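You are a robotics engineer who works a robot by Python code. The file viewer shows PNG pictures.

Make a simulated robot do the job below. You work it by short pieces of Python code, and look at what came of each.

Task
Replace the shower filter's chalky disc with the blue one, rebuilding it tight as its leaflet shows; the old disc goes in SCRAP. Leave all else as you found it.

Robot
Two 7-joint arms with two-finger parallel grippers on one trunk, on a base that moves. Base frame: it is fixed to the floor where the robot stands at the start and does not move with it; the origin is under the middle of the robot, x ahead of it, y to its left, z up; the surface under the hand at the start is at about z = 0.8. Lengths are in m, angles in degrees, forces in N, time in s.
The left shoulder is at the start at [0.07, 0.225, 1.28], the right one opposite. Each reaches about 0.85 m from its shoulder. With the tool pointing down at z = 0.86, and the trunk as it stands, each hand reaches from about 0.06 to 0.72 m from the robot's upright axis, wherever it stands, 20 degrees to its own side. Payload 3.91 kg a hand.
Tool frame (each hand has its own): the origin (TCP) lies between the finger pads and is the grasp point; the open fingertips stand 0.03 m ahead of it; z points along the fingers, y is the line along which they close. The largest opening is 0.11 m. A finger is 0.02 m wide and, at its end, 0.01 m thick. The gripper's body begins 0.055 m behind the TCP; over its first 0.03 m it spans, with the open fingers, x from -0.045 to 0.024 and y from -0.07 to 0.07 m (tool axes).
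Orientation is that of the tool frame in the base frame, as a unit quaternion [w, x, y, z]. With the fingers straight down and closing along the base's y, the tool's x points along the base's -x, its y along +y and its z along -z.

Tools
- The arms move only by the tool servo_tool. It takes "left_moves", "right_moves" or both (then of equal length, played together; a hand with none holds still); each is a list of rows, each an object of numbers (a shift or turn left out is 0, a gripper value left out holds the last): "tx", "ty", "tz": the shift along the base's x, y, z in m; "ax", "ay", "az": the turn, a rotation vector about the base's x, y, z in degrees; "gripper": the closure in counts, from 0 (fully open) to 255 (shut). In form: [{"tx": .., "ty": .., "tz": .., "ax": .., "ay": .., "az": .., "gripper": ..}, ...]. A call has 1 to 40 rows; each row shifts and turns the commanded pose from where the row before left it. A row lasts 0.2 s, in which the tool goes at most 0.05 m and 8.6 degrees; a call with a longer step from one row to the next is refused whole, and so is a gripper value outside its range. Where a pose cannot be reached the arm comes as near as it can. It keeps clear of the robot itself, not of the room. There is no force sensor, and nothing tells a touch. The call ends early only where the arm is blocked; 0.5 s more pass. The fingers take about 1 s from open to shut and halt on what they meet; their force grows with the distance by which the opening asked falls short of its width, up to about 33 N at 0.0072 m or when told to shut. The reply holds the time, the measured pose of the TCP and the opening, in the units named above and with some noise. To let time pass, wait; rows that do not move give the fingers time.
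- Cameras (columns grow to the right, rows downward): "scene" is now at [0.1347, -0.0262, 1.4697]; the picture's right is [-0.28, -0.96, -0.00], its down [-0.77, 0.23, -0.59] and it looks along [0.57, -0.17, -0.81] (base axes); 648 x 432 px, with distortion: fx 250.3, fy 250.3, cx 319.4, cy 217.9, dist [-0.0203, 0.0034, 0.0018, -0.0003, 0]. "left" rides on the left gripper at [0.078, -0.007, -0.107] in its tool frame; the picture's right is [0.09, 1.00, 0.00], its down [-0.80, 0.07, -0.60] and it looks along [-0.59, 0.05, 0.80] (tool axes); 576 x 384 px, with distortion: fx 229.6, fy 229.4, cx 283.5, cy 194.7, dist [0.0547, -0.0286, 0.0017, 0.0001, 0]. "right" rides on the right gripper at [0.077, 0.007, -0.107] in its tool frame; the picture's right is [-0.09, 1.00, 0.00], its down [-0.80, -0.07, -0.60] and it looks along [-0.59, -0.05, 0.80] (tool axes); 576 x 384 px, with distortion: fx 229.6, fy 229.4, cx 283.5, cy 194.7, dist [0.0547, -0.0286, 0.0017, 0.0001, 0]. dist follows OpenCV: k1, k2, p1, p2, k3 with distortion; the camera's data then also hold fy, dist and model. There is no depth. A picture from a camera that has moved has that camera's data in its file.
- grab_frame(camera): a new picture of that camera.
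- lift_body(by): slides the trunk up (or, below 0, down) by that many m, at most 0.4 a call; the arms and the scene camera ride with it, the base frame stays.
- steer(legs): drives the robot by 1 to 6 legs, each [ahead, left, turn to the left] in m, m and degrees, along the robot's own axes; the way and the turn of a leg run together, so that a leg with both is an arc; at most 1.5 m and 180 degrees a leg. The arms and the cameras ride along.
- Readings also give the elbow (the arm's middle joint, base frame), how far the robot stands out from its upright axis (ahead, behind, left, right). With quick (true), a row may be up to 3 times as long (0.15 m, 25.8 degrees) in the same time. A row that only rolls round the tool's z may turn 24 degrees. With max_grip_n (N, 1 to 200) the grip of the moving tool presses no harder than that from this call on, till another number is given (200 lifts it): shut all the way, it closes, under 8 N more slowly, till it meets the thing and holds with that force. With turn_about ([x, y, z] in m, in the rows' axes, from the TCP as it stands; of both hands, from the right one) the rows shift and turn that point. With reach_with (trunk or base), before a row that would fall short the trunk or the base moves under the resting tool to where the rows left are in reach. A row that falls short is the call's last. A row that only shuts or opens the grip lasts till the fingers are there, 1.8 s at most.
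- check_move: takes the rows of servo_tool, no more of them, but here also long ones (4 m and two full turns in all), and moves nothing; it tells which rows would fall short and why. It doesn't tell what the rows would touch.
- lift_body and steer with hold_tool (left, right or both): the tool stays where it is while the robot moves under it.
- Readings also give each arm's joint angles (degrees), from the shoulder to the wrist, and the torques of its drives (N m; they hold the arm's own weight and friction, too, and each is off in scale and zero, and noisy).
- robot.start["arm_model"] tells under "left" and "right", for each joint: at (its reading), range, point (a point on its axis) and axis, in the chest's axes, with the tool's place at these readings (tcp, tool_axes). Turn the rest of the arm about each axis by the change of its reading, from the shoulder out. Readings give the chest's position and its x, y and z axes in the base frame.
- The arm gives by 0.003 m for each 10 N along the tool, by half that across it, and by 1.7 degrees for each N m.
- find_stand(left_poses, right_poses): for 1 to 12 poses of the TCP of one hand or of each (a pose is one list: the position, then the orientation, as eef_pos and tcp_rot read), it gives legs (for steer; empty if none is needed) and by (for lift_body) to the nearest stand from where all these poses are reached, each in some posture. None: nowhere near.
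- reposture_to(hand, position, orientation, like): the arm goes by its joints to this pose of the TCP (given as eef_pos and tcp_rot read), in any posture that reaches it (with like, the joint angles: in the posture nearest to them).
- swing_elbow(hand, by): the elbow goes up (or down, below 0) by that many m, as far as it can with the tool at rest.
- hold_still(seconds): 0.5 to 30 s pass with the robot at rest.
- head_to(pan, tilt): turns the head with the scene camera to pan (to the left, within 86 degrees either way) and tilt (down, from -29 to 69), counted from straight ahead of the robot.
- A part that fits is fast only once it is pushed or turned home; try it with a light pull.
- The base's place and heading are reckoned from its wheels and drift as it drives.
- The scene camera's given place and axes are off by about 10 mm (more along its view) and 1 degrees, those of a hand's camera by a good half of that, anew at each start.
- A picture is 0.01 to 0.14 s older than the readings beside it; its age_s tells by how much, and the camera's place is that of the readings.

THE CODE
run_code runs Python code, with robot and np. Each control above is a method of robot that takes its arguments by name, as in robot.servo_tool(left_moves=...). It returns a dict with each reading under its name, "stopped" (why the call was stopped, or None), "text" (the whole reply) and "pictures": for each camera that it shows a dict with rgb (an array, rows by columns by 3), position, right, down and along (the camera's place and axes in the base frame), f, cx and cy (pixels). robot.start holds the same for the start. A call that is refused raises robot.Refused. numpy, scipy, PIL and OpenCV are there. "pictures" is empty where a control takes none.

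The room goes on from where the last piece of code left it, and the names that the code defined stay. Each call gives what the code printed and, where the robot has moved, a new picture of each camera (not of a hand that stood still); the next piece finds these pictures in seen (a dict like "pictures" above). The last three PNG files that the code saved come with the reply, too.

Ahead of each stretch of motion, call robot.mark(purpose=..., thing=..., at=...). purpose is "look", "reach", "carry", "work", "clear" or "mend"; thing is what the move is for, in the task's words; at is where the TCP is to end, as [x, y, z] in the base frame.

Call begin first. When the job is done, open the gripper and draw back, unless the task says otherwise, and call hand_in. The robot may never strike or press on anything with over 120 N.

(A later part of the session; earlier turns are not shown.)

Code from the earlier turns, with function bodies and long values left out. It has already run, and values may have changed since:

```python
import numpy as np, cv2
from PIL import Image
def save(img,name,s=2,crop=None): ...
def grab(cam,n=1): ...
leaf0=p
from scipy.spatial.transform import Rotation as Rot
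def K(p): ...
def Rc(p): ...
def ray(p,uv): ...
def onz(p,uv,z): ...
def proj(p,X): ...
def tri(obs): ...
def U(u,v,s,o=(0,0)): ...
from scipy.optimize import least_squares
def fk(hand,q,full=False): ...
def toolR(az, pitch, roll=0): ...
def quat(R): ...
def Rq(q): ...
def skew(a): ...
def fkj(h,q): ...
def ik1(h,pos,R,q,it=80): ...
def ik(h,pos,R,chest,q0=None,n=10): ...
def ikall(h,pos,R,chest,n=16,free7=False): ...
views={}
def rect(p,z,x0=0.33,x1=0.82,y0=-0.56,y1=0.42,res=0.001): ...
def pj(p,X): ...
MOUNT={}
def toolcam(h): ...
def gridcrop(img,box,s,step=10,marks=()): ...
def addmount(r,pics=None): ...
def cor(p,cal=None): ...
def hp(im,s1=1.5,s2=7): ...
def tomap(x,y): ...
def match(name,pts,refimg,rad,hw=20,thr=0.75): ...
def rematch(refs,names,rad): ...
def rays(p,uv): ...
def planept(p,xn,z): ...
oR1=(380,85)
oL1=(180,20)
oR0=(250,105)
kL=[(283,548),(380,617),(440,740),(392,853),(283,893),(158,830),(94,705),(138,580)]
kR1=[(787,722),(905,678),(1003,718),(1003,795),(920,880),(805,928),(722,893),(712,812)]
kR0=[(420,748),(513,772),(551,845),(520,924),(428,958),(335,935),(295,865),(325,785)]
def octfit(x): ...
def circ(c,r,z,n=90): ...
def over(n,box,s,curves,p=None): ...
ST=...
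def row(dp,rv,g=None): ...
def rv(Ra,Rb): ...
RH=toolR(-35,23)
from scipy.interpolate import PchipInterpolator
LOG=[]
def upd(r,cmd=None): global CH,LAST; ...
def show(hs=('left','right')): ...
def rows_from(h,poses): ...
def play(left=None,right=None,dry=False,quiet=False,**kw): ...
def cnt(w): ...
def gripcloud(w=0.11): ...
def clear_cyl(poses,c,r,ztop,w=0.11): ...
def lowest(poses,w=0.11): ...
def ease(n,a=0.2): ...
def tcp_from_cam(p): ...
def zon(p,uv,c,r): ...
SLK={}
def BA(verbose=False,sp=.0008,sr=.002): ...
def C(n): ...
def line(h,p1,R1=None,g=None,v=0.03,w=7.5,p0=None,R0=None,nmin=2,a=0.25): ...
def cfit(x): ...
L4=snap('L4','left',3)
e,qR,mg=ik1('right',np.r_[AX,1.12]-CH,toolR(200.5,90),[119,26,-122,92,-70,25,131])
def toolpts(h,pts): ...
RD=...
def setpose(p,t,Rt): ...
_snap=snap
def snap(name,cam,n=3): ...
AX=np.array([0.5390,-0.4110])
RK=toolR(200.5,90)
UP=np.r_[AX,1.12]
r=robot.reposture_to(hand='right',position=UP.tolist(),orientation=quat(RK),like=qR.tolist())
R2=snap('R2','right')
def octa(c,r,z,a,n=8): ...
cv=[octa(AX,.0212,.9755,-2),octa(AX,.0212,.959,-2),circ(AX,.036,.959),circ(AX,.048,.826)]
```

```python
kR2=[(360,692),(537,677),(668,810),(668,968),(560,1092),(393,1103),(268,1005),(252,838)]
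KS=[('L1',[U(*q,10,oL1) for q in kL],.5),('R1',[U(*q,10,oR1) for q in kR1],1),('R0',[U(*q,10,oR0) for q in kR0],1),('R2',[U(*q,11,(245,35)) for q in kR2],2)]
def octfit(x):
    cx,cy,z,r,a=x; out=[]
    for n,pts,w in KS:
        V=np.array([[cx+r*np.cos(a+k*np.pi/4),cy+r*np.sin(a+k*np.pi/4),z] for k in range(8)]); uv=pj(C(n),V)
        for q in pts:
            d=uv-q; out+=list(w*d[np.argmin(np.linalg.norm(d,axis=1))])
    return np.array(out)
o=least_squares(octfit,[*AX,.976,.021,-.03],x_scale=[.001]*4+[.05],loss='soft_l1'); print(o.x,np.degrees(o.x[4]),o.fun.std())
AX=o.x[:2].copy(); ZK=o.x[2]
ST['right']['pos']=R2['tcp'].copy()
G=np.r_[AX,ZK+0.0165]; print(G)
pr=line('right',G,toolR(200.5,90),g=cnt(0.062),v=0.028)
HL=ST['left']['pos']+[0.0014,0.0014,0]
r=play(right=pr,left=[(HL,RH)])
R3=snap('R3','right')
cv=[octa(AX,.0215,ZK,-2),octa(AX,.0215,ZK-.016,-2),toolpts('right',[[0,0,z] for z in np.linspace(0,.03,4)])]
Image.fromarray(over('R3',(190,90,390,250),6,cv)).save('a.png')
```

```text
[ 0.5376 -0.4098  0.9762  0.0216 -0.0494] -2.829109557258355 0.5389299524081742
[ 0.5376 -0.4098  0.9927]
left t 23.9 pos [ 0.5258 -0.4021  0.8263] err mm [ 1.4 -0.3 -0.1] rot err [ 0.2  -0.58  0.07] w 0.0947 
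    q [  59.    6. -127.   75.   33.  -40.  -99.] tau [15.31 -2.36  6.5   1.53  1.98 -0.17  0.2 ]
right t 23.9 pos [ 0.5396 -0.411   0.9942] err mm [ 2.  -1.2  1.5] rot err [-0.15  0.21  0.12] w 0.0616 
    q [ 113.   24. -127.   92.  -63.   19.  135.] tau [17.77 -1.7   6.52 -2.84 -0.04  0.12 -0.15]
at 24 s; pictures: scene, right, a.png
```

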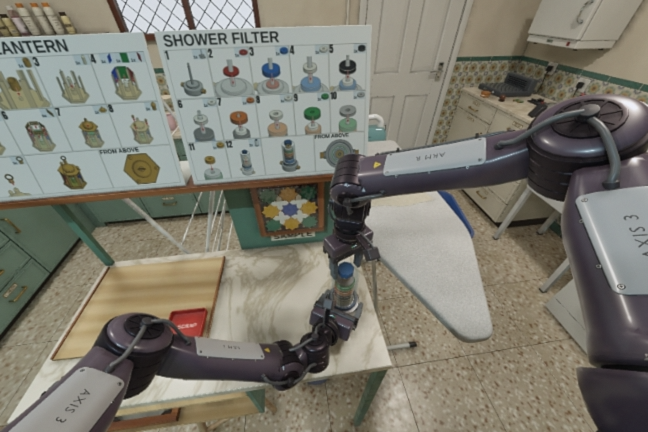

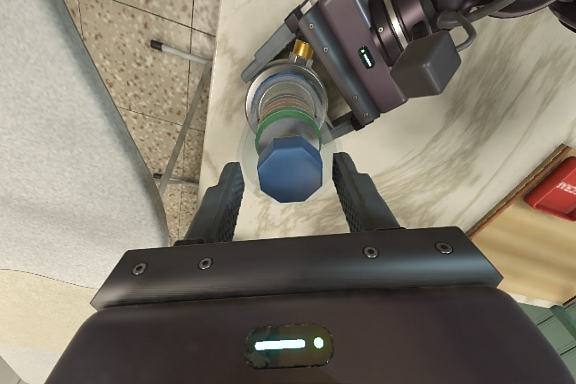

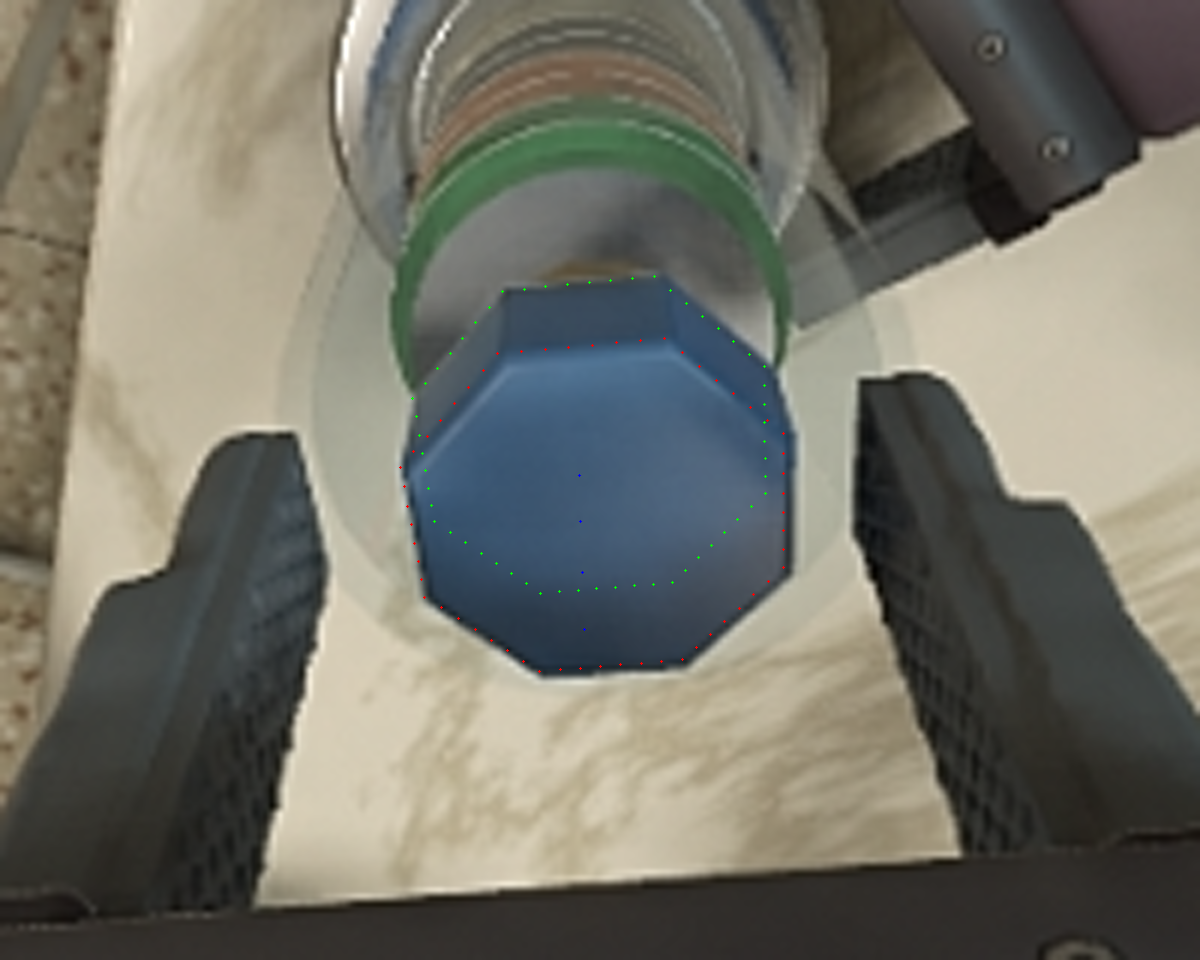

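```python
ST['right']['pos']=G+(UP-R2['tcp'])
def TC(h): return cor(toolcam(h))
kR3=[U(*q,6,(190,90)) for q in [(508,358),(676,343),(794,437),(792,572),(688,666),(541,677),(424,600),(409,476)]]
def octtool(pts,r=None,x0=(0,0,.018,.0216,np.pi/8)):
    def f(x):
        rr=r or x[3]
        V=np.array([[x[0]+rr*np.cos(x[4]+k*np.pi/4),x[1]+rr*np.sin(x[4]+k*np.pi/4),x[2]] for k in range(8)]); uv=pj(TC('right'),V)
        return np.concatenate([(uv-q)[np.argmin(np.linalg.norm(uv-q,axis=1))] for q in pts]+[[(x[3]-.0216)*1e3]])
    o=least_squares(f,x0,x_scale=[.001]*4+[.05]); return o.x,o.fun.std()
x,sd=octtool(kR3,.04/2/np.cos(np.pi/8)); print(x,np.degrees(x[4]),sd)
print('knob world',toolpts('right',[x[:3]]),R3['tcp']+R3['Rt']@x[:3])
```

```text
[0.0015 0.0021 0.0174 0.0216 0.4038] 23.135639017634574 0.38268642145411136
knob world [[ 0.5374 -0.4096  0.9768]] [ 0.5376 -0.409   0.977 ]
at 24 s; pictures: none, as the robot has not moved
```

```python
AZ=200.0
G=ST['right']['pos']+ST['right']['mR']@np.array([0.0015,0.0021,0.001]); print(G)
robot.mark(purpose="work",thing="unscrew the filter's housing",at=G.tolist())
RK=toolR(AZ,90)
r=play(right=[(G,RK),(G,RK,255)])
R4=snap('R4','right')
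r=play(right=[(G,toolR(AZ+a,90)) for a in (4,10,17,24,30)])
show(['left'])
R5=snap('R5','right')
Image.fromarray(np.hstack([gridcrop(p['rgb'],(200,30,380,230),4) for p in (R4,R5)])).save('a.png')
```

```text
[ 0.5366 -0.4088  0.9927]
right t 25.3 pos [ 0.5369 -0.4097  0.9942] err mm [ 0.3 -0.9  1.5] rot err [-0.02  0.11  0.15] w 0.0423 
    q [ 112.   25. -126.   93.  -63.   19.  136.] tau [17.71 -0.35  5.96 -3.22 -0.29 -0.13 -0.17]
right t 26.7 pos [ 0.5375 -0.4098  0.9949] err mm [ 0.9 -1.   2.2] rot err [-0.05  0.1   0.05] w 0.0423 
    q [ 113.   24. -127.   93.  -62.   19.  107.] tau [16.1  -1.31  4.86 -1.29 -0.34  0.32 -0.15]
left t 26.7 pos [ 0.5258 -0.4021  0.8263] err mm [ 1.4 -0.3 -0.1] rot err [ 0.26 -0.6  -0.02] w 0.0947 
    q [  59.    6. -127.   75.   33.  -39.  -99.] tau [15.72 -0.9   5.95  1.64  2.12 -0.25  0.14]
at 27 s; pictures: scene, right, a.png
```

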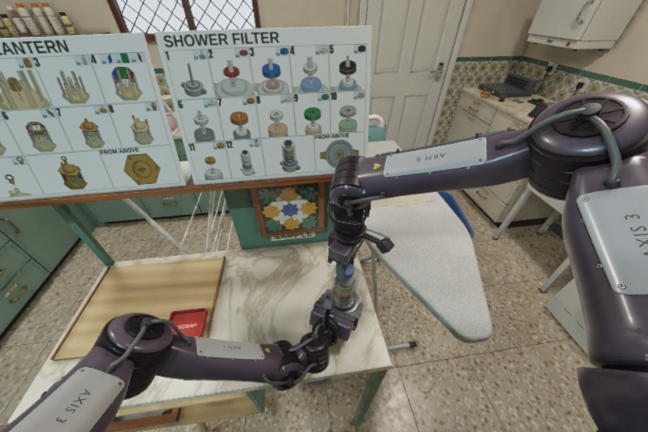

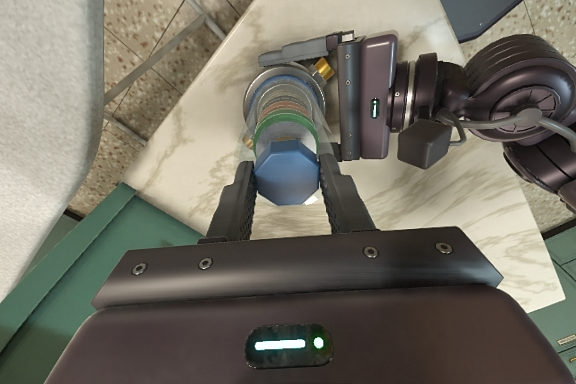

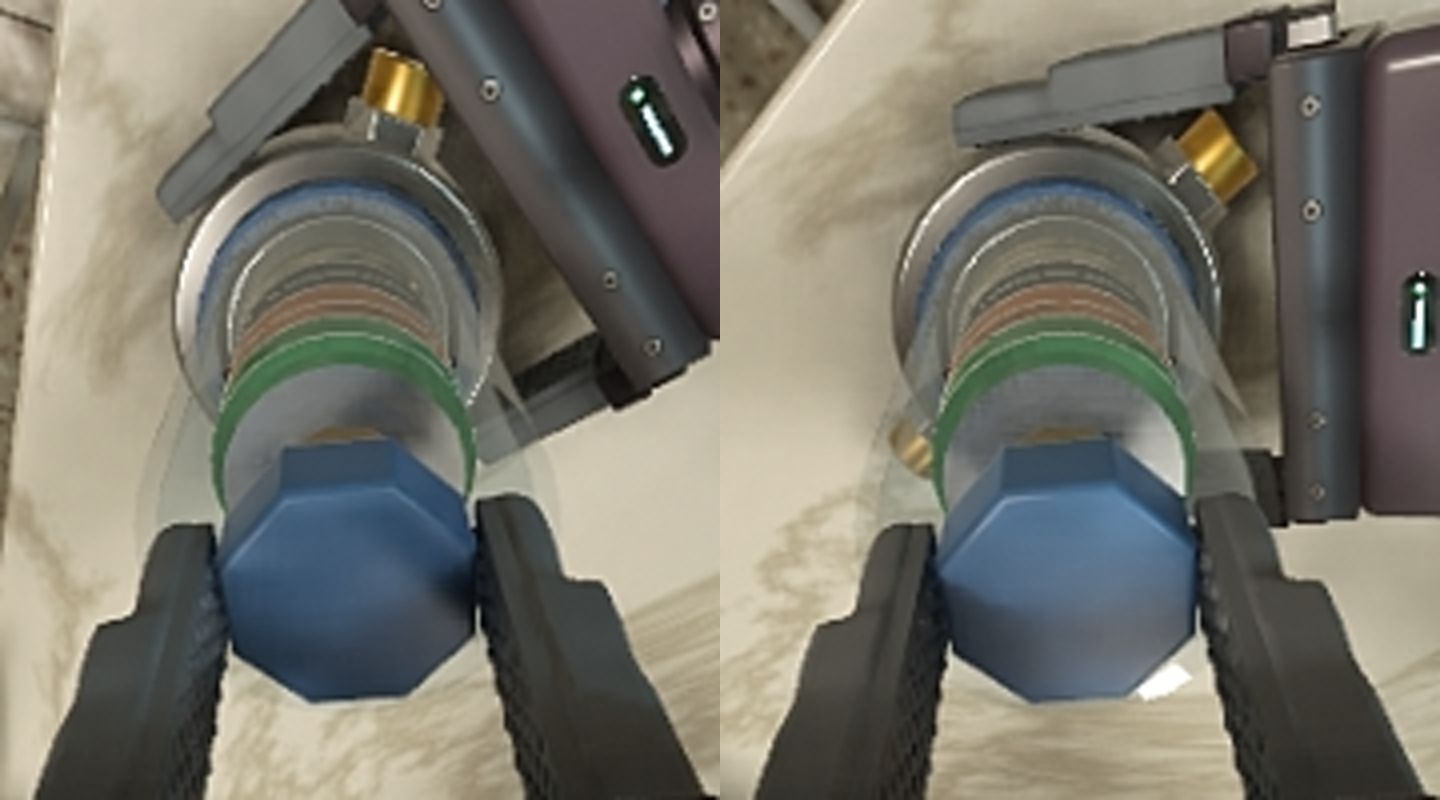

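```python
AZ=230.0
L5=snap('L5','left')
def twist(da,dz=0.0,step=20,g=None,dxy=(0,0),**kw):
    global AZ
    n=2
    while True:
        s=ease(n,0.25)
        if abs(da)*np.diff(np.r_[0,s]).max()<=step: break
        n+=1
    p0=ST['right']['pos'].copy(); a0=AZ; AZ=a0+da
    return [(p0+np.array([dxy[0],dxy[1],dz])*t,toolR(a0+da*t,90))+((g,) if g is not None else ()) for t in s]
r=play(right=twist(90,0.002))
L6=snap('L6','left')
Image.fromarray(np.hstack([gridcrop(p['rgb'],(200,90,390,250),4) for p in (L4,L6)])).save('a.png')
```

```text
right t 28.3 pos [ 0.5351 -0.4092  0.9947] err mm [-1.5 -0.4 -0. ] rot err [0.05 0.47 0.27] w 0.0423 
    q [ 113.   24. -127.   93.  -62.   20.   16.] tau [17.96 -0.9   5.59 -4.18  0.   -0.76 -0.16]
at 28 s; pictures: scene, right, a.png
```

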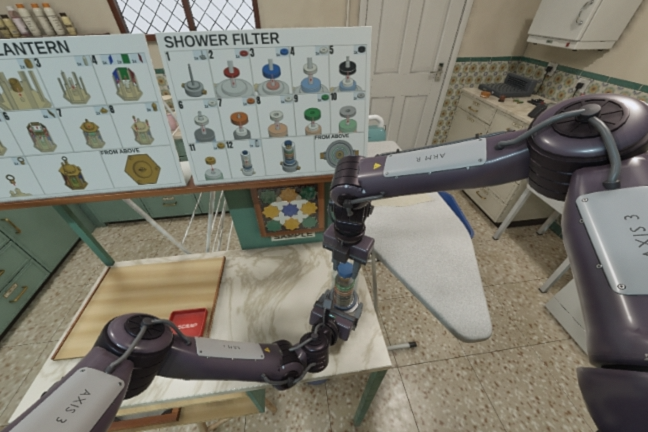

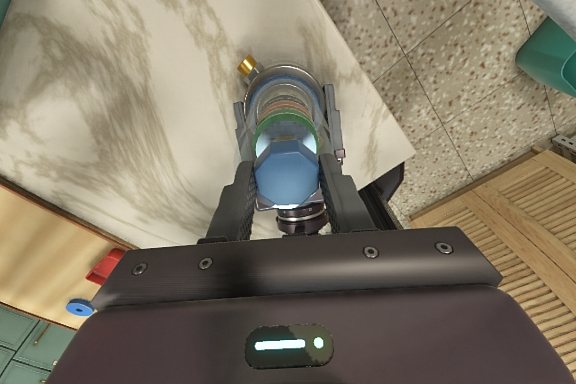

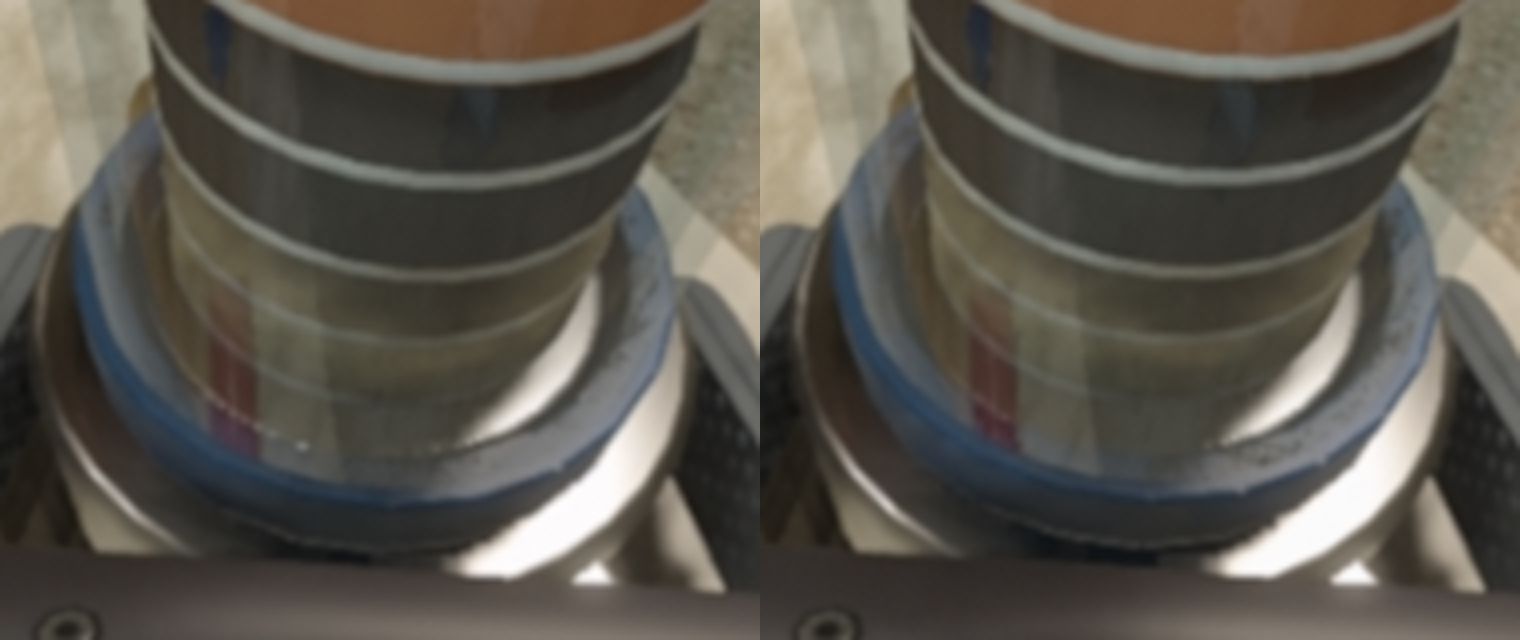

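```python
r=play(right=twist(180,0.0018))
L7=snap('L7','left'); R7=snap('R7','right')
Image.fromarray(np.hstack([gridcrop(p['rgb'],(200,90,390,250),4) for p in (L4,L7)])).save('a.png')
def vshift(pa,pb,box,rad=8):
    x0,y0,x1,y1=box; s=6
    A=gridcrop(pa['rgb'],box,s).astype(np.float32); B=gridcrop(pb['rgb'],(x0-2,y0-rad,x1+2,y1+rad),s).astype(np.float32)
    c=cv2.matchTemplate(B,A,cv2.TM_CCOEFF_NORMED); a,b=np.unravel_index(c.argmax(),c.shape); return round(b/s-2,2),round(a/s-rad,2),round(float(c.max()),2)
for p in (L5,L6,L7): print(vshift(L4,p,(262,205,305,222)),vshift(L4,p,(270,125,330,165)))
print(pj(C('L4'),[[*(AX+.04*np.array([-.82,.57])),z] for z in (.835,.836)]))
```

```text
right t 31.0 pos [ 0.5373 -0.4102  0.9968] err mm [ 0.7 -1.4  0.3] rot err [ 0.03 -0.25  0.01] w 0.0423 
    q [ 117.   23. -132.   94.  -57.   22. -161.] tau [17.22 -2.42  6.74 -2.    0.78  0.41 -0.16]
(np.float64(0.5), np.float64(-0.17), 0.97) (np.float64(0.17), np.float64(-0.33), 1.0)
(np.float64(0.0), np.float64(-1.67), 0.98) (np.float64(0.33), np.float64(-1.0), 0.99)
(np.float64(0.0), np.float64(-2.83), 0.97) (np.float64(0.0), np.float64(-0.67), 0.99)
[[289.9895 227.258 ]
 [290.1945 226.4074]]
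at 31 s; pictures: scene, right, a.png
```

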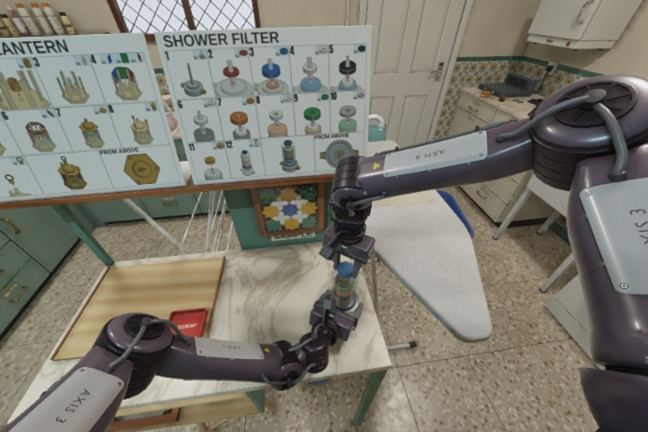

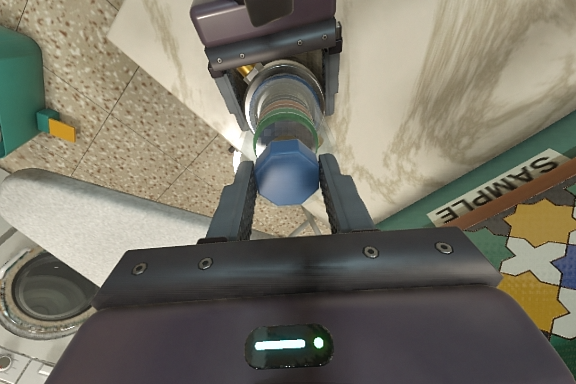

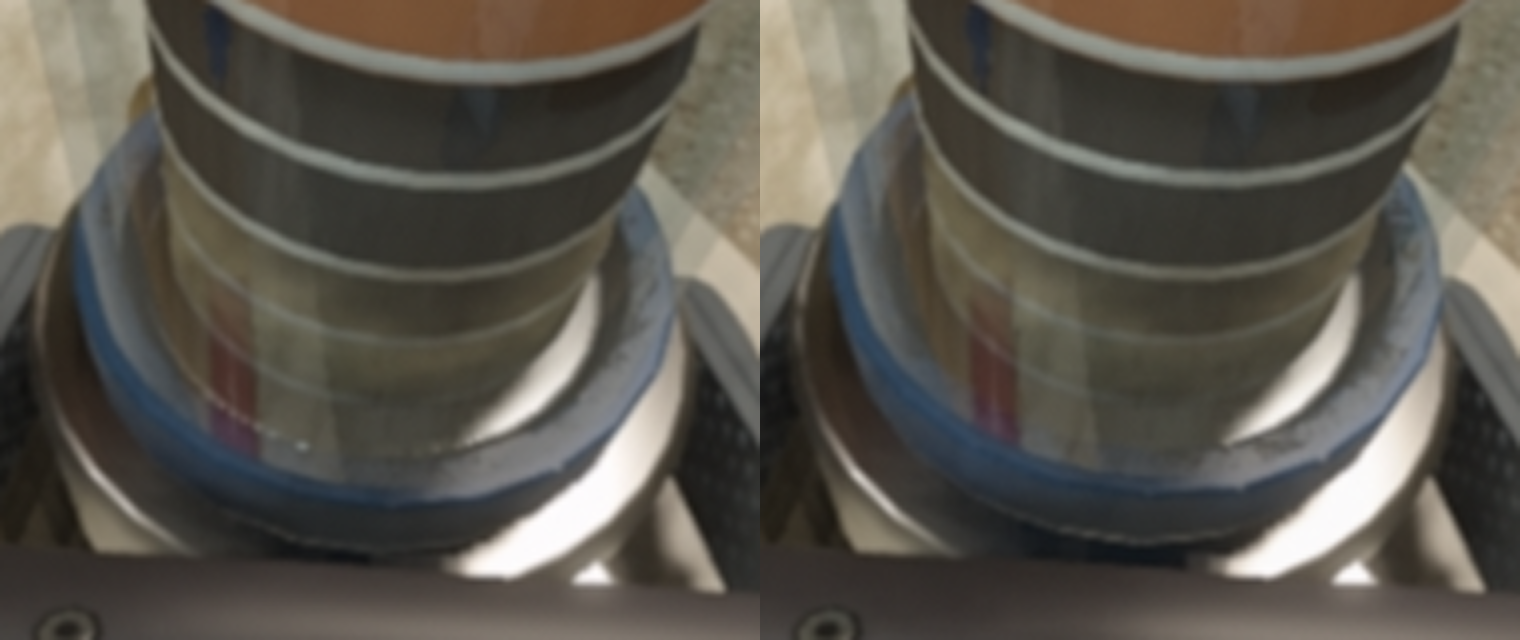

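```python
G=ST['right']['pos'].copy(); RK=ST['right']['R']
r=play(right=[(G+[0,0,.0015],RK),(G+[0,0,.003],RK)])
p=snap('tmp','left'); print(vshift(L4,p,(262,205,305,222)),vshift(L4,p,(270,125,330,165)))
```

```text
right t 31.7 pos [ 0.5374 -0.4099  0.9969] err mm [ 0.8 -1.1 -2.6] rot err [-0.29 -0.14  0.12] w 0.0423 
    q [ 117.   22. -132.   95.  -57.   22. -161.] tau [21.34 -1.53  8.86 -4.13  0.32  0.37 -0.11]
(np.float64(0.17), np.float64(-2.5), 0.93) (np.float64(0.33), np.float64(-0.33), 1.0)
at 32 s; pictures: scene
```

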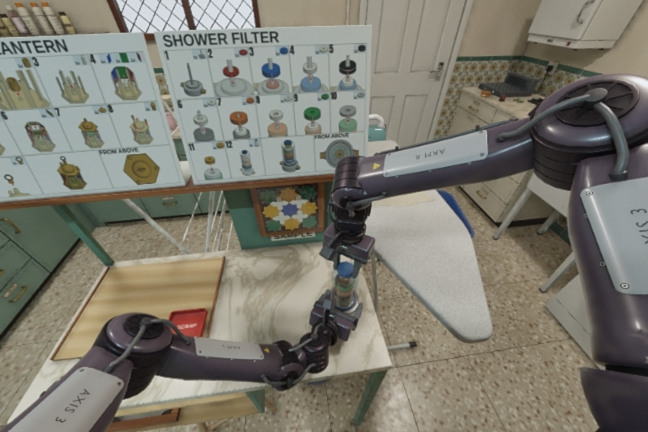

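```python
G=np.array([0.5357,-0.4090,0.9962])
ST0=ST['right']['pos'].copy()
r=play(right=[(G,RK),(G,RK,cnt(0.058))],quiet=True)
ps=twist(-315,0,step=23.5); r=play(right=ps+[(ps[-1][0],ps[-1][1],255)])
R8=snap('R8','right')
r=play(right=twist(100,0.003))
p=snap('tmp','left'); print(vshift(L4,p,(262,205,305,222)),vshift(L4,p,(270,125,330,165)))
```

```text
right t 37.6 pos [ 0.5351 -0.4101  0.997 ] err mm [-0.6 -1.1  0.8] rot err [ 0.34  0.13 -0.19] w 0.0428 
    q [ 103.   30. -111.   91.  -75.   11.  146.] tau [16.06 -1.65  6.8  -0.05  0.28  0.49 -0.05]
right t 39.4 pos [ 0.5353 -0.4099  0.998 ] err mm [-0.4 -0.9 -1.2] rot err [ 0.12  0.34 -0.05] w 0.0428 
    q [ 113.   25. -126.   93.  -63.   19.   51.] tau [18.61 -1.88  6.8  -2.11  0.08  0.12 -0.12]
(np.float64(0.17), np.float64(-3.17), 0.89) (np.float64(0.33), np.float64(-0.33), 1.0)
at 39 s; pictures: scene, right
```

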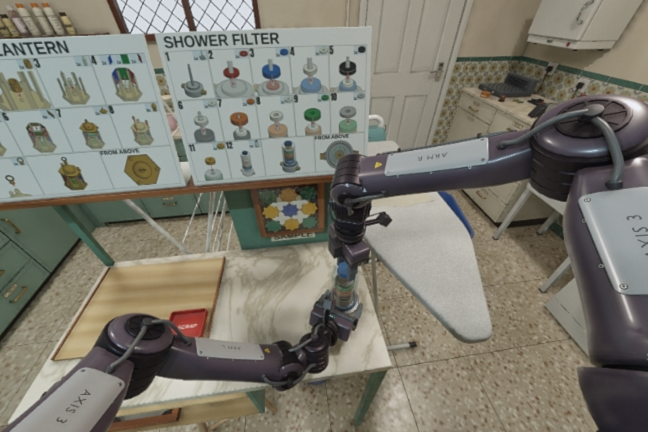

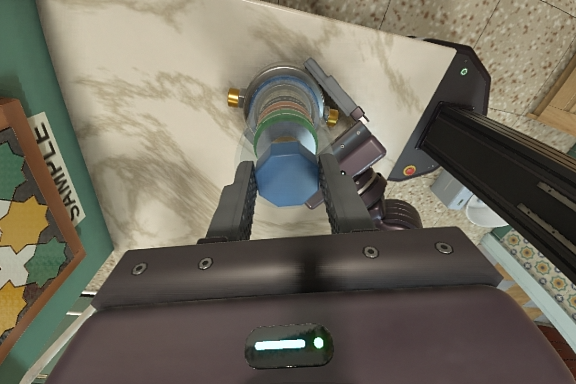

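```python
r=play(right=twist(205,0.0027))
p=snap('tmp','left'); print(vshift(L4,p,(262,205,305,222),12),vshift(L4,p,(270,125,330,165)))
Image.fromarray(np.hstack([gridcrop(q['rgb'],(200,90,390,250),4) for q in (L4,p)])).save('a.png')
```

```text
right t 42.3 pos [ 0.5354 -0.4089  1.0001] err mm [-0.3  0.1 -1.8] rot err [0.2  0.16 0.05] w 0.0428 
    q [ 117.   23. -132.   95.  -58.   22. -151.] tau [22.13 -1.24  8.21 -4.69  0.29 -0.02 -0.14]
(np.float64(0.33), np.float64(-5.33), 0.93) (np.float64(0.33), np.float64(-0.5), 0.99)
at 42 s; pictures: scene, right, a.png
```

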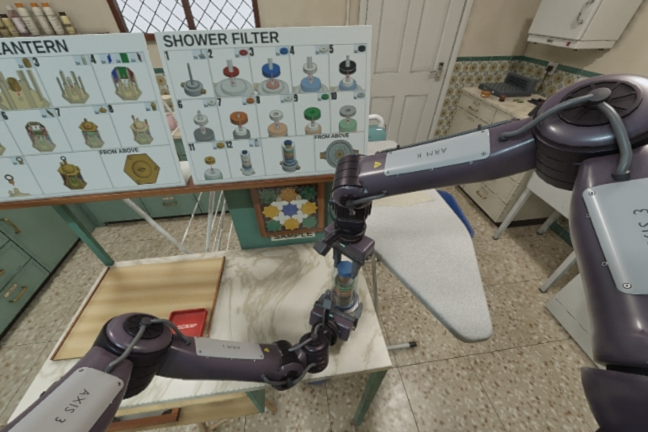

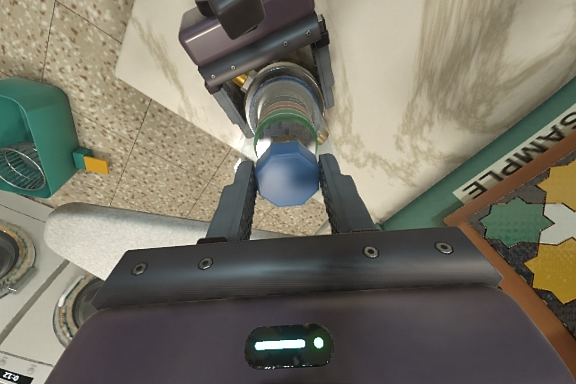

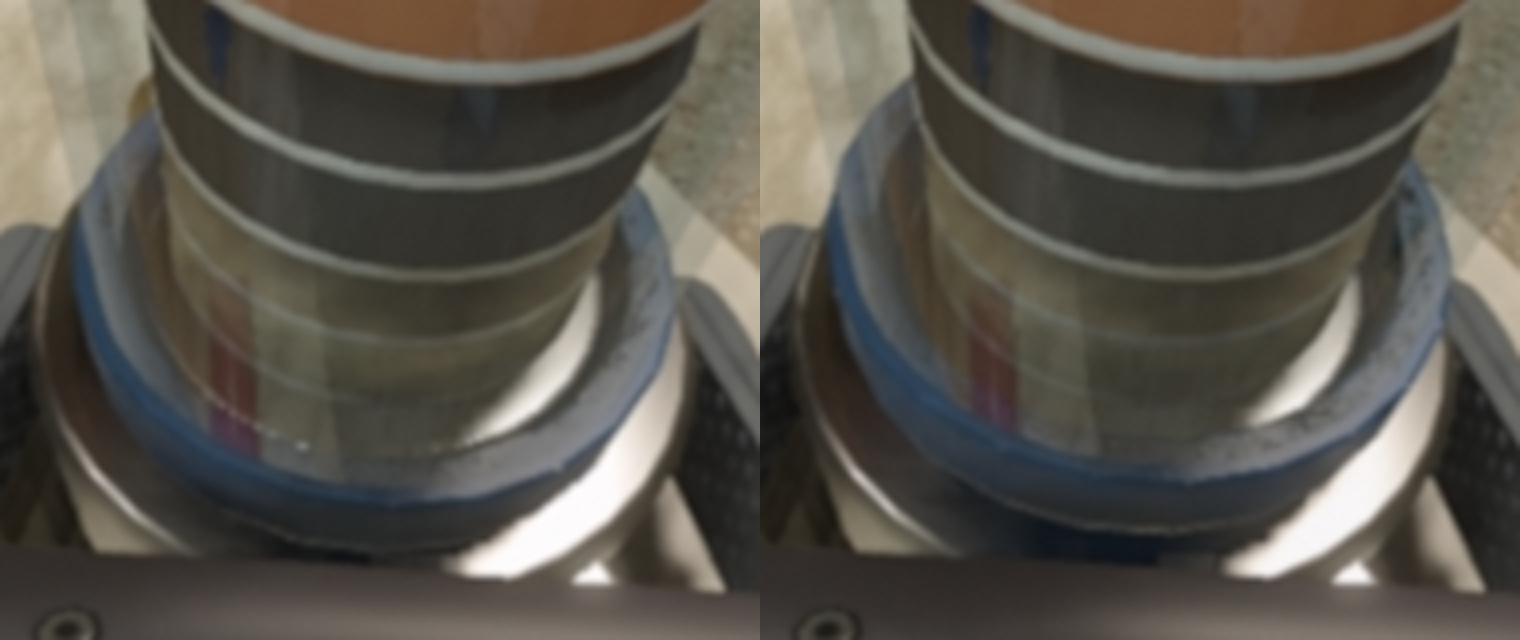

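```python
def regrip(z,back,wopen=0.058,xy=None):
    G=np.r_[ST['right']['pos'][:2] if xy is None else xy,z]; RK=ST['right']['R']
    pre=[(G,RK),(G,RK,cnt(wopen))]
    sv=ST['right']['pos']; ST['right']['pos']=G; ps=twist(back,0,step=23.5); ST['right']['pos']=sv
    return pre+ps+[(ps[-1][0],ps[-1][1],255)]
r=play(right=regrip(0.9990,-315))
r=play(right=twist(145,0.0038))
p=snap('tmp','left'); print(vshift(L4,p,(262,205,305,222),14),vshift(L4,p,(270,125,330,165)))
```

```text
right t 48.0 pos [ 0.5359 -0.4092  0.9999] err mm [ 0.2 -0.2  0.9] rot err [ 0.23  0.1  -0.27] w 0.0428 
    q [ 104.   29. -112.   91.  -75.   11.  156.] tau [17.11 -1.5   7.39 -0.55 -0.02  0.49 -0.08]
right t 50.2 pos [ 0.5363 -0.4094  1.0021] err mm [ 0.6 -0.4 -0.7] rot err [0.04 0.11 0.01] w 0.0428 
    q [ 114.   25. -126.   93.  -63.   20.   16.] tau [18.35 -1.19  6.7  -2.83  0.12  0.   -0.03]
(np.float64(-2.0), np.float64(-10.5), 0.79) (np.float64(0.0), np.float64(-0.5), 0.99)
at 50 s; pictures: scene, right
```

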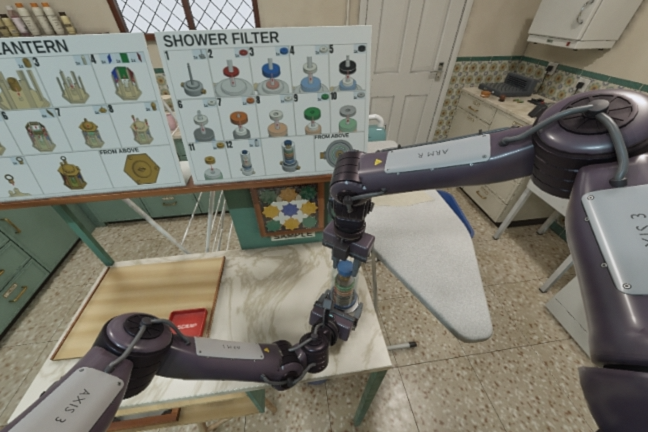

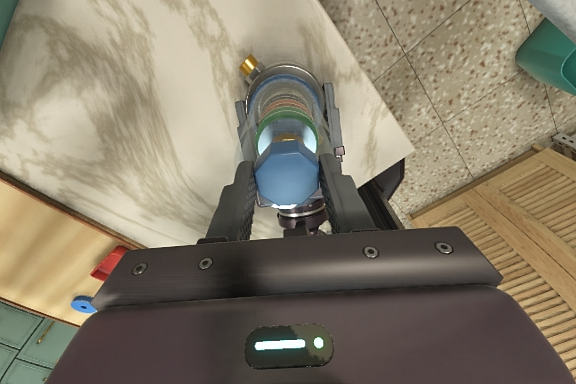

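```python
Image.fromarray(np.hstack([gridcrop(q['rgb'],(200,90,390,250),4) for q in (L4,p)])).save('a.png')
R9=snap('R9','right')
Image.fromarray(np.hstack([gridcrop(q['rgb'],(220,40,360,220),5) for q in (R4,R9)])).save('b.png')
```

```text
at 50 s; pictures: a.png, b.png
```

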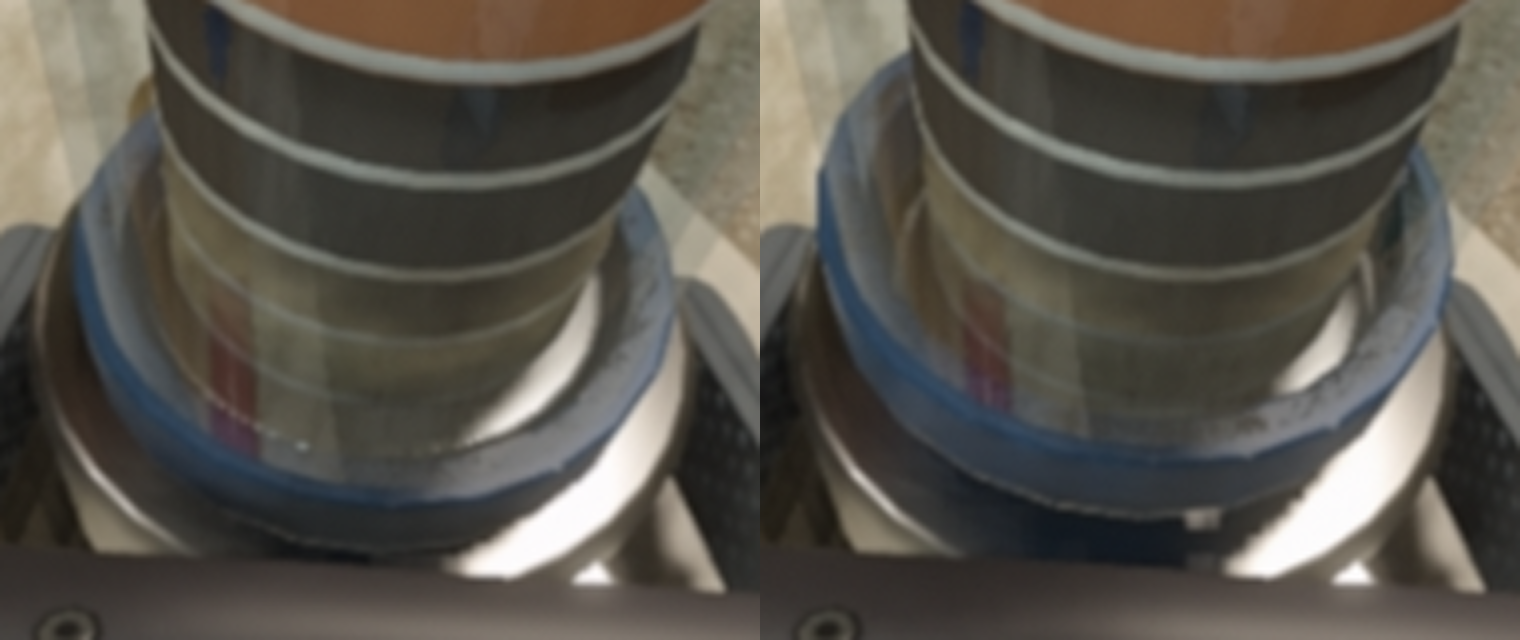

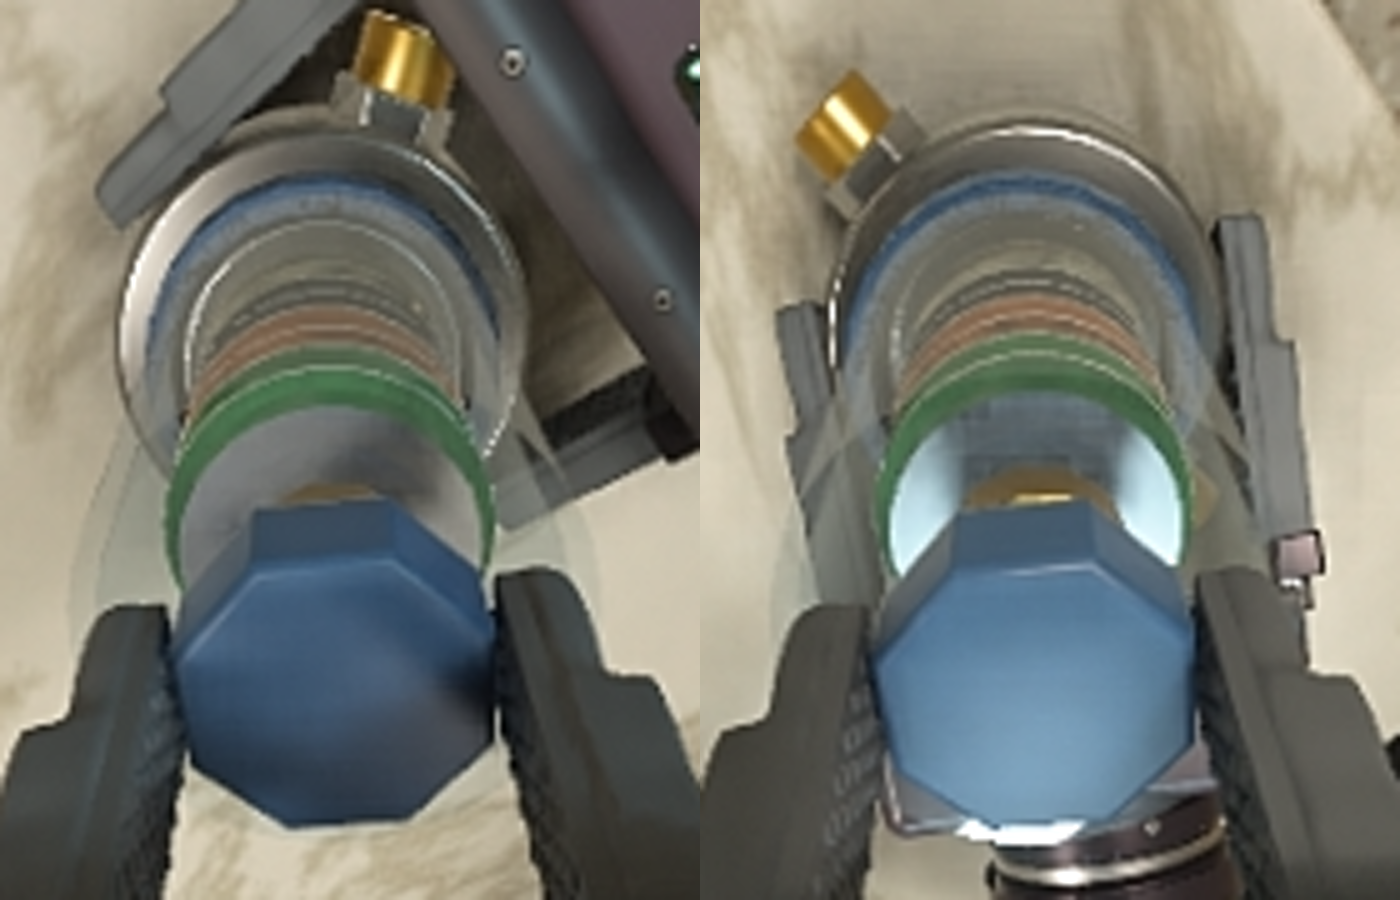

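```python
leaf0['cam']='scene'; leaf0['ses']=0; views['leaf0']=leaf0
print('shelf R',tri([(C('S0'),U(1098,226,2.5)),(C('leaf0'),U(1060,758,2.5)),(C('S2'),U(1567,1070,7,(150,20)))]))
print('sheet TR',tri([(C('leaf0'),U(1016,492,2.5)),(C('S2'),U(1546,42,7,(150,20)))]))
print('sheet TL',tri([(C('leaf0'),U(650,508,2.5)),(C('S2'),U(32,92,7,(150,20)))]))
HOUS_OFF=dict(cmd=ST['right']['pos'].copy(),m=ST['right']['m'].copy(),az=AZ)
G=ST['right']['pos'].copy(); RK=ST['right']['R']
HP=np.array([0.65,-0.355])
robot.mark(purpose="carry",thing="filter's housing",at=[HP[0],HP[1],0.966])
r=play(right=[(G+[0,0,.002],RK),(G+[0,0,.006],RK)])
p=snap('tmp','left'); Image.fromarray(np.hstack([gridcrop(q['rgb'],(200,90,390,250),4) for q in (L4,p)])).save('a.png')
```

```text
shelf R (array([ 0.6757, -0.5085,  1.1634]), [array([ 0.3, -0.5]), array([-0.3, -0.1]), array([0.1, 0.5])])
sheet TR (array([ 0.7634, -0.493 ,  1.4586]), [array([-0. ,  0.2]), array([ 0.1, -0.4])])
sheet TL (array([ 0.7822, -0.0758,  1.4575]), [array([-0.1,  0.5]), array([-0.1, -0.8])])
right t 51.1 pos [ 0.5359 -0.4086  1.0093] err mm [0.2 0.4 0.5] rot err [ 0.08  0.22 -0.13] w 0.0428 
    q [ 114.   25. -126.   94.  -64.   20.   16.] tau [18.6  -0.79  6.89 -2.85  0.    0.09 -0.12]
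at 51 s; pictures: scene, right, a.png
```

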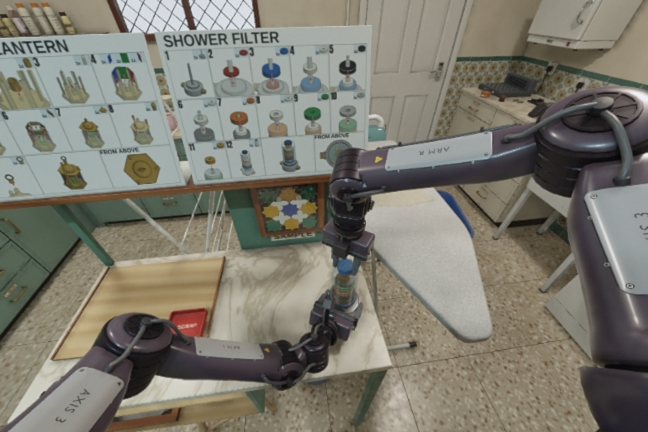

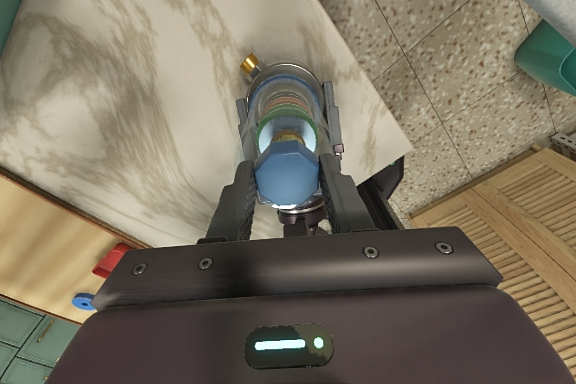

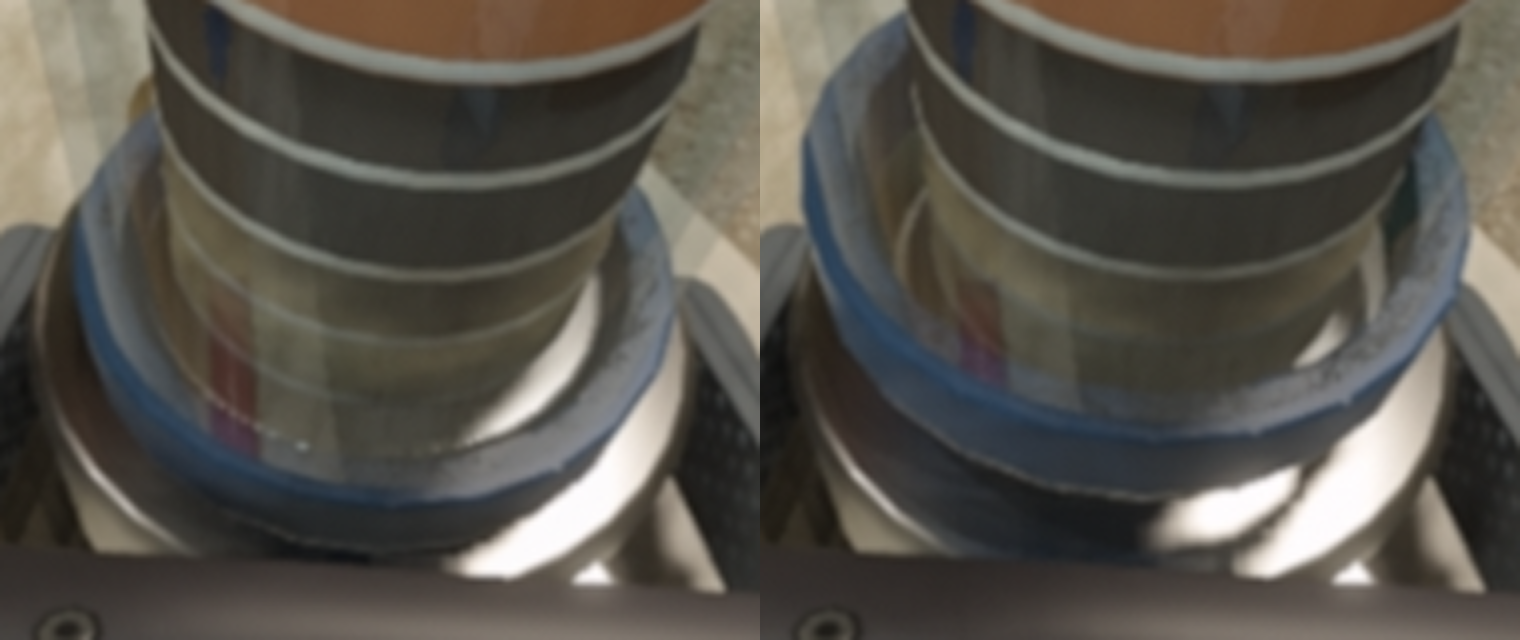

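```python
HP=np.array([0.595,-0.245])
def spline(pts,v=0.03,amax=0.006,n0=400):
    # rounded polyline; returns points per row and their path fraction
    pts=np.array(pts,float); d=np.r_[0,np.cumsum(np.linalg.norm(np.diff(pts,axis=0),axis=1))]
    f=PchipInterpolator(d,pts); u=np.linspace(0,d[-1],n0); X=f(u); s=np.r_[0,np.cumsum(np.linalg.norm(np.diff(X,axis=0),axis=1))]
    return X,s
def timed(pts,vs,Rf=None,g=None,wmax=8.0):
    # pts: waypoints, vs: step length per row at each waypoint; Rf(k): rotation at waypoint index k (float)
    pts=np.array(pts,float); d=np.r_[0,np.cumsum(np.maximum(np.linalg.norm(np.diff(pts,axis=0),axis=1),1e-4))]
    f=PchipInterpolator(d,pts); u=np.linspace(0,d[-1],600); X=f(u); k=np.interp(u,d,np.arange(len(pts)))
    v=np.interp(u,d,vs); dt=np.linalg.norm(np.diff(X,axis=0),axis=1)/((v[1:]+v[:-1])/2)
    Rs=[Rf(x) for x in k]; da=np.array([np.degrees(np.linalg.norm(cv2.Rodrigues(b@a.T)[0])) for a,b in zip(Rs[:-1],Rs[1:])])
    dt=np.maximum(dt,da/wmax); T=np.r_[0,np.cumsum(dt)]; n=int(np.ceil(T[-1])); out=[]
    for t in np.linspace(0,T[-1],n+1)[1:]:
        uu=np.interp(t,T,u); kk=np.interp(uu,d,np.arange(len(pts))); gg=g(kk) if callable(g) else g
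        out.append((f(uu),Rf(kk))+((gg,) if gg is not None else ()))
    return out
def sm(k,a,b):
    t=np.clip((k-a)/(b-a),0,1); return t*t*(3-2*t)*0.5+0.5*t
G=ST['right']['pos'].copy()
robot.mark(purpose="carry",thing="filter's housing",at=[HP[0],HP[1],0.964])
wp=[G,[*G[:2],1.06],[*G[:2],1.13],[G[0]+.012,G[1]+.035,1.15],[HP[0]-.008,HP[1]-.025,1.125],[*HP,1.06],[*HP,0.985],[*HP,0.9635]]
ps=timed(wp,[.01,.024,.026,.028,.03,.03,.016,.005],lambda k:toolR(320-135*sm(k,2,5.3),90),wmax=20)
print(np.array([q[0] for q in ps]).round(3)); play(right=ps,dry=True)
```

```text
[[ 0.536 -0.409  1.02 ]
 [ 0.536 -0.409  1.035]
 [ 0.536 -0.409  1.055]
 [ 0.536 -0.409  1.079]
 [ 0.536 -0.409  1.104]
 [ 0.536 -0.409  1.129]
 [ 0.542 -0.391  1.146]
 [ 0.549 -0.369  1.15 ]
 [ 0.559 -0.343  1.148]
 [ 0.569 -0.317  1.143]
 [ 0.58  -0.29   1.135]
 [ 0.588 -0.267  1.123]
 [ 0.592 -0.254  1.099]
 [ 0.595 -0.246  1.07 ]
 [ 0.595 -0.245  1.041]
 [ 0.595 -0.245  1.017]
 [ 0.595 -0.245  0.997]
 [ 0.595 -0.245  0.981]
 [ 0.595 -0.245  0.97 ]
 [ 0.595 -0.245  0.964]]
20 rows: every row is in reach
at 51 s; pictures: scene
```

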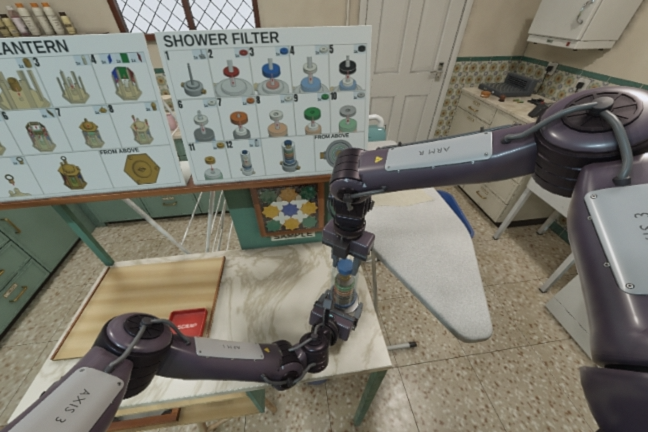

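```python
wp=[G,[*G[:2],1.06],[*G[:2],1.14],[G[0]+.012,G[1]+.035,1.155],[HP[0]-.008,HP[1]-.025,1.125],[*HP,1.06],[*HP,0.985],[*HP,0.9635]]
ps=timed(wp,[.01,.024,.024,.028,.03,.03,.016,.005],lambda k:toolR(320-135*sm(k,2,4.8),90),wmax=20)
Gc=gripcloud(.043); mx=max((q[0]+Gc@q[1].T)[:,0].max() for q in ps); print(mx); assert mx<0.665
AZ=185.
r=play(right=ps)
R10=snap('R10','right'); L10=snap('L10','left'); S3=snap('S3','scene',5)
save(R10['rgb'],'a.png',2.5); save(L10['rgb'],'b.png',2.5); save(S3['rgb'],'c.png',8,(250,215,390,345))
```

```text
0.664082883189022
Traceback (most recent call last):
  File "code38", line 5, in <module>
    r=play(right=ps)
  File "code15", line 30, in play
    r=robot.servo_tool(**a,**kw); upd(r)
Refused: row 7 steps farther than a row can; nothing moved
at 51 s; pictures: scene
```

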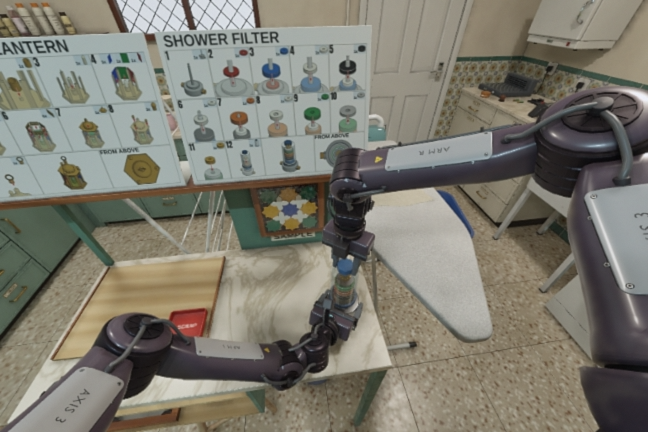

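```python
dd=np.r_[0,np.cumsum(np.linalg.norm(np.diff(np.array(wp,float),axis=0),axis=1))]
ps=timed(wp,[.01,.024,.024,.028,.03,.03,.016,.005],lambda k:toolR(320-135*np.clip((np.interp(k,np.arange(len(wp)),dd)-0.02)/(dd[6]-0.02),0,1),90),wmax=8.3)
mx=max((q[0]+Gc@q[1].T)[:,0].max() for q in ps); print(len(ps),mx); assert mx<0.667
r=play(right=ps)
R10=snap('R10','right'); L10=snap('L10','left'); S3=snap('S3','scene',5)
save(R10['rgb'],'a.png',2.5); save(L10['rgb'],'b.png',2.5); save(S3['rgb'],'c.png',8,(250,215,390,345))
```

```text
22 0.6722203013110777
Traceback (most recent call last):
  File "code39", line 3, in <module>
    mx=max((q[0]+Gc@q[1].T)[:,0].max() for q in ps); print(len(ps),mx); assert mx<0.667
                                                                               ^^^^^^^^
AssertionError
at 51 s; pictures: none, as the robot has not moved
```

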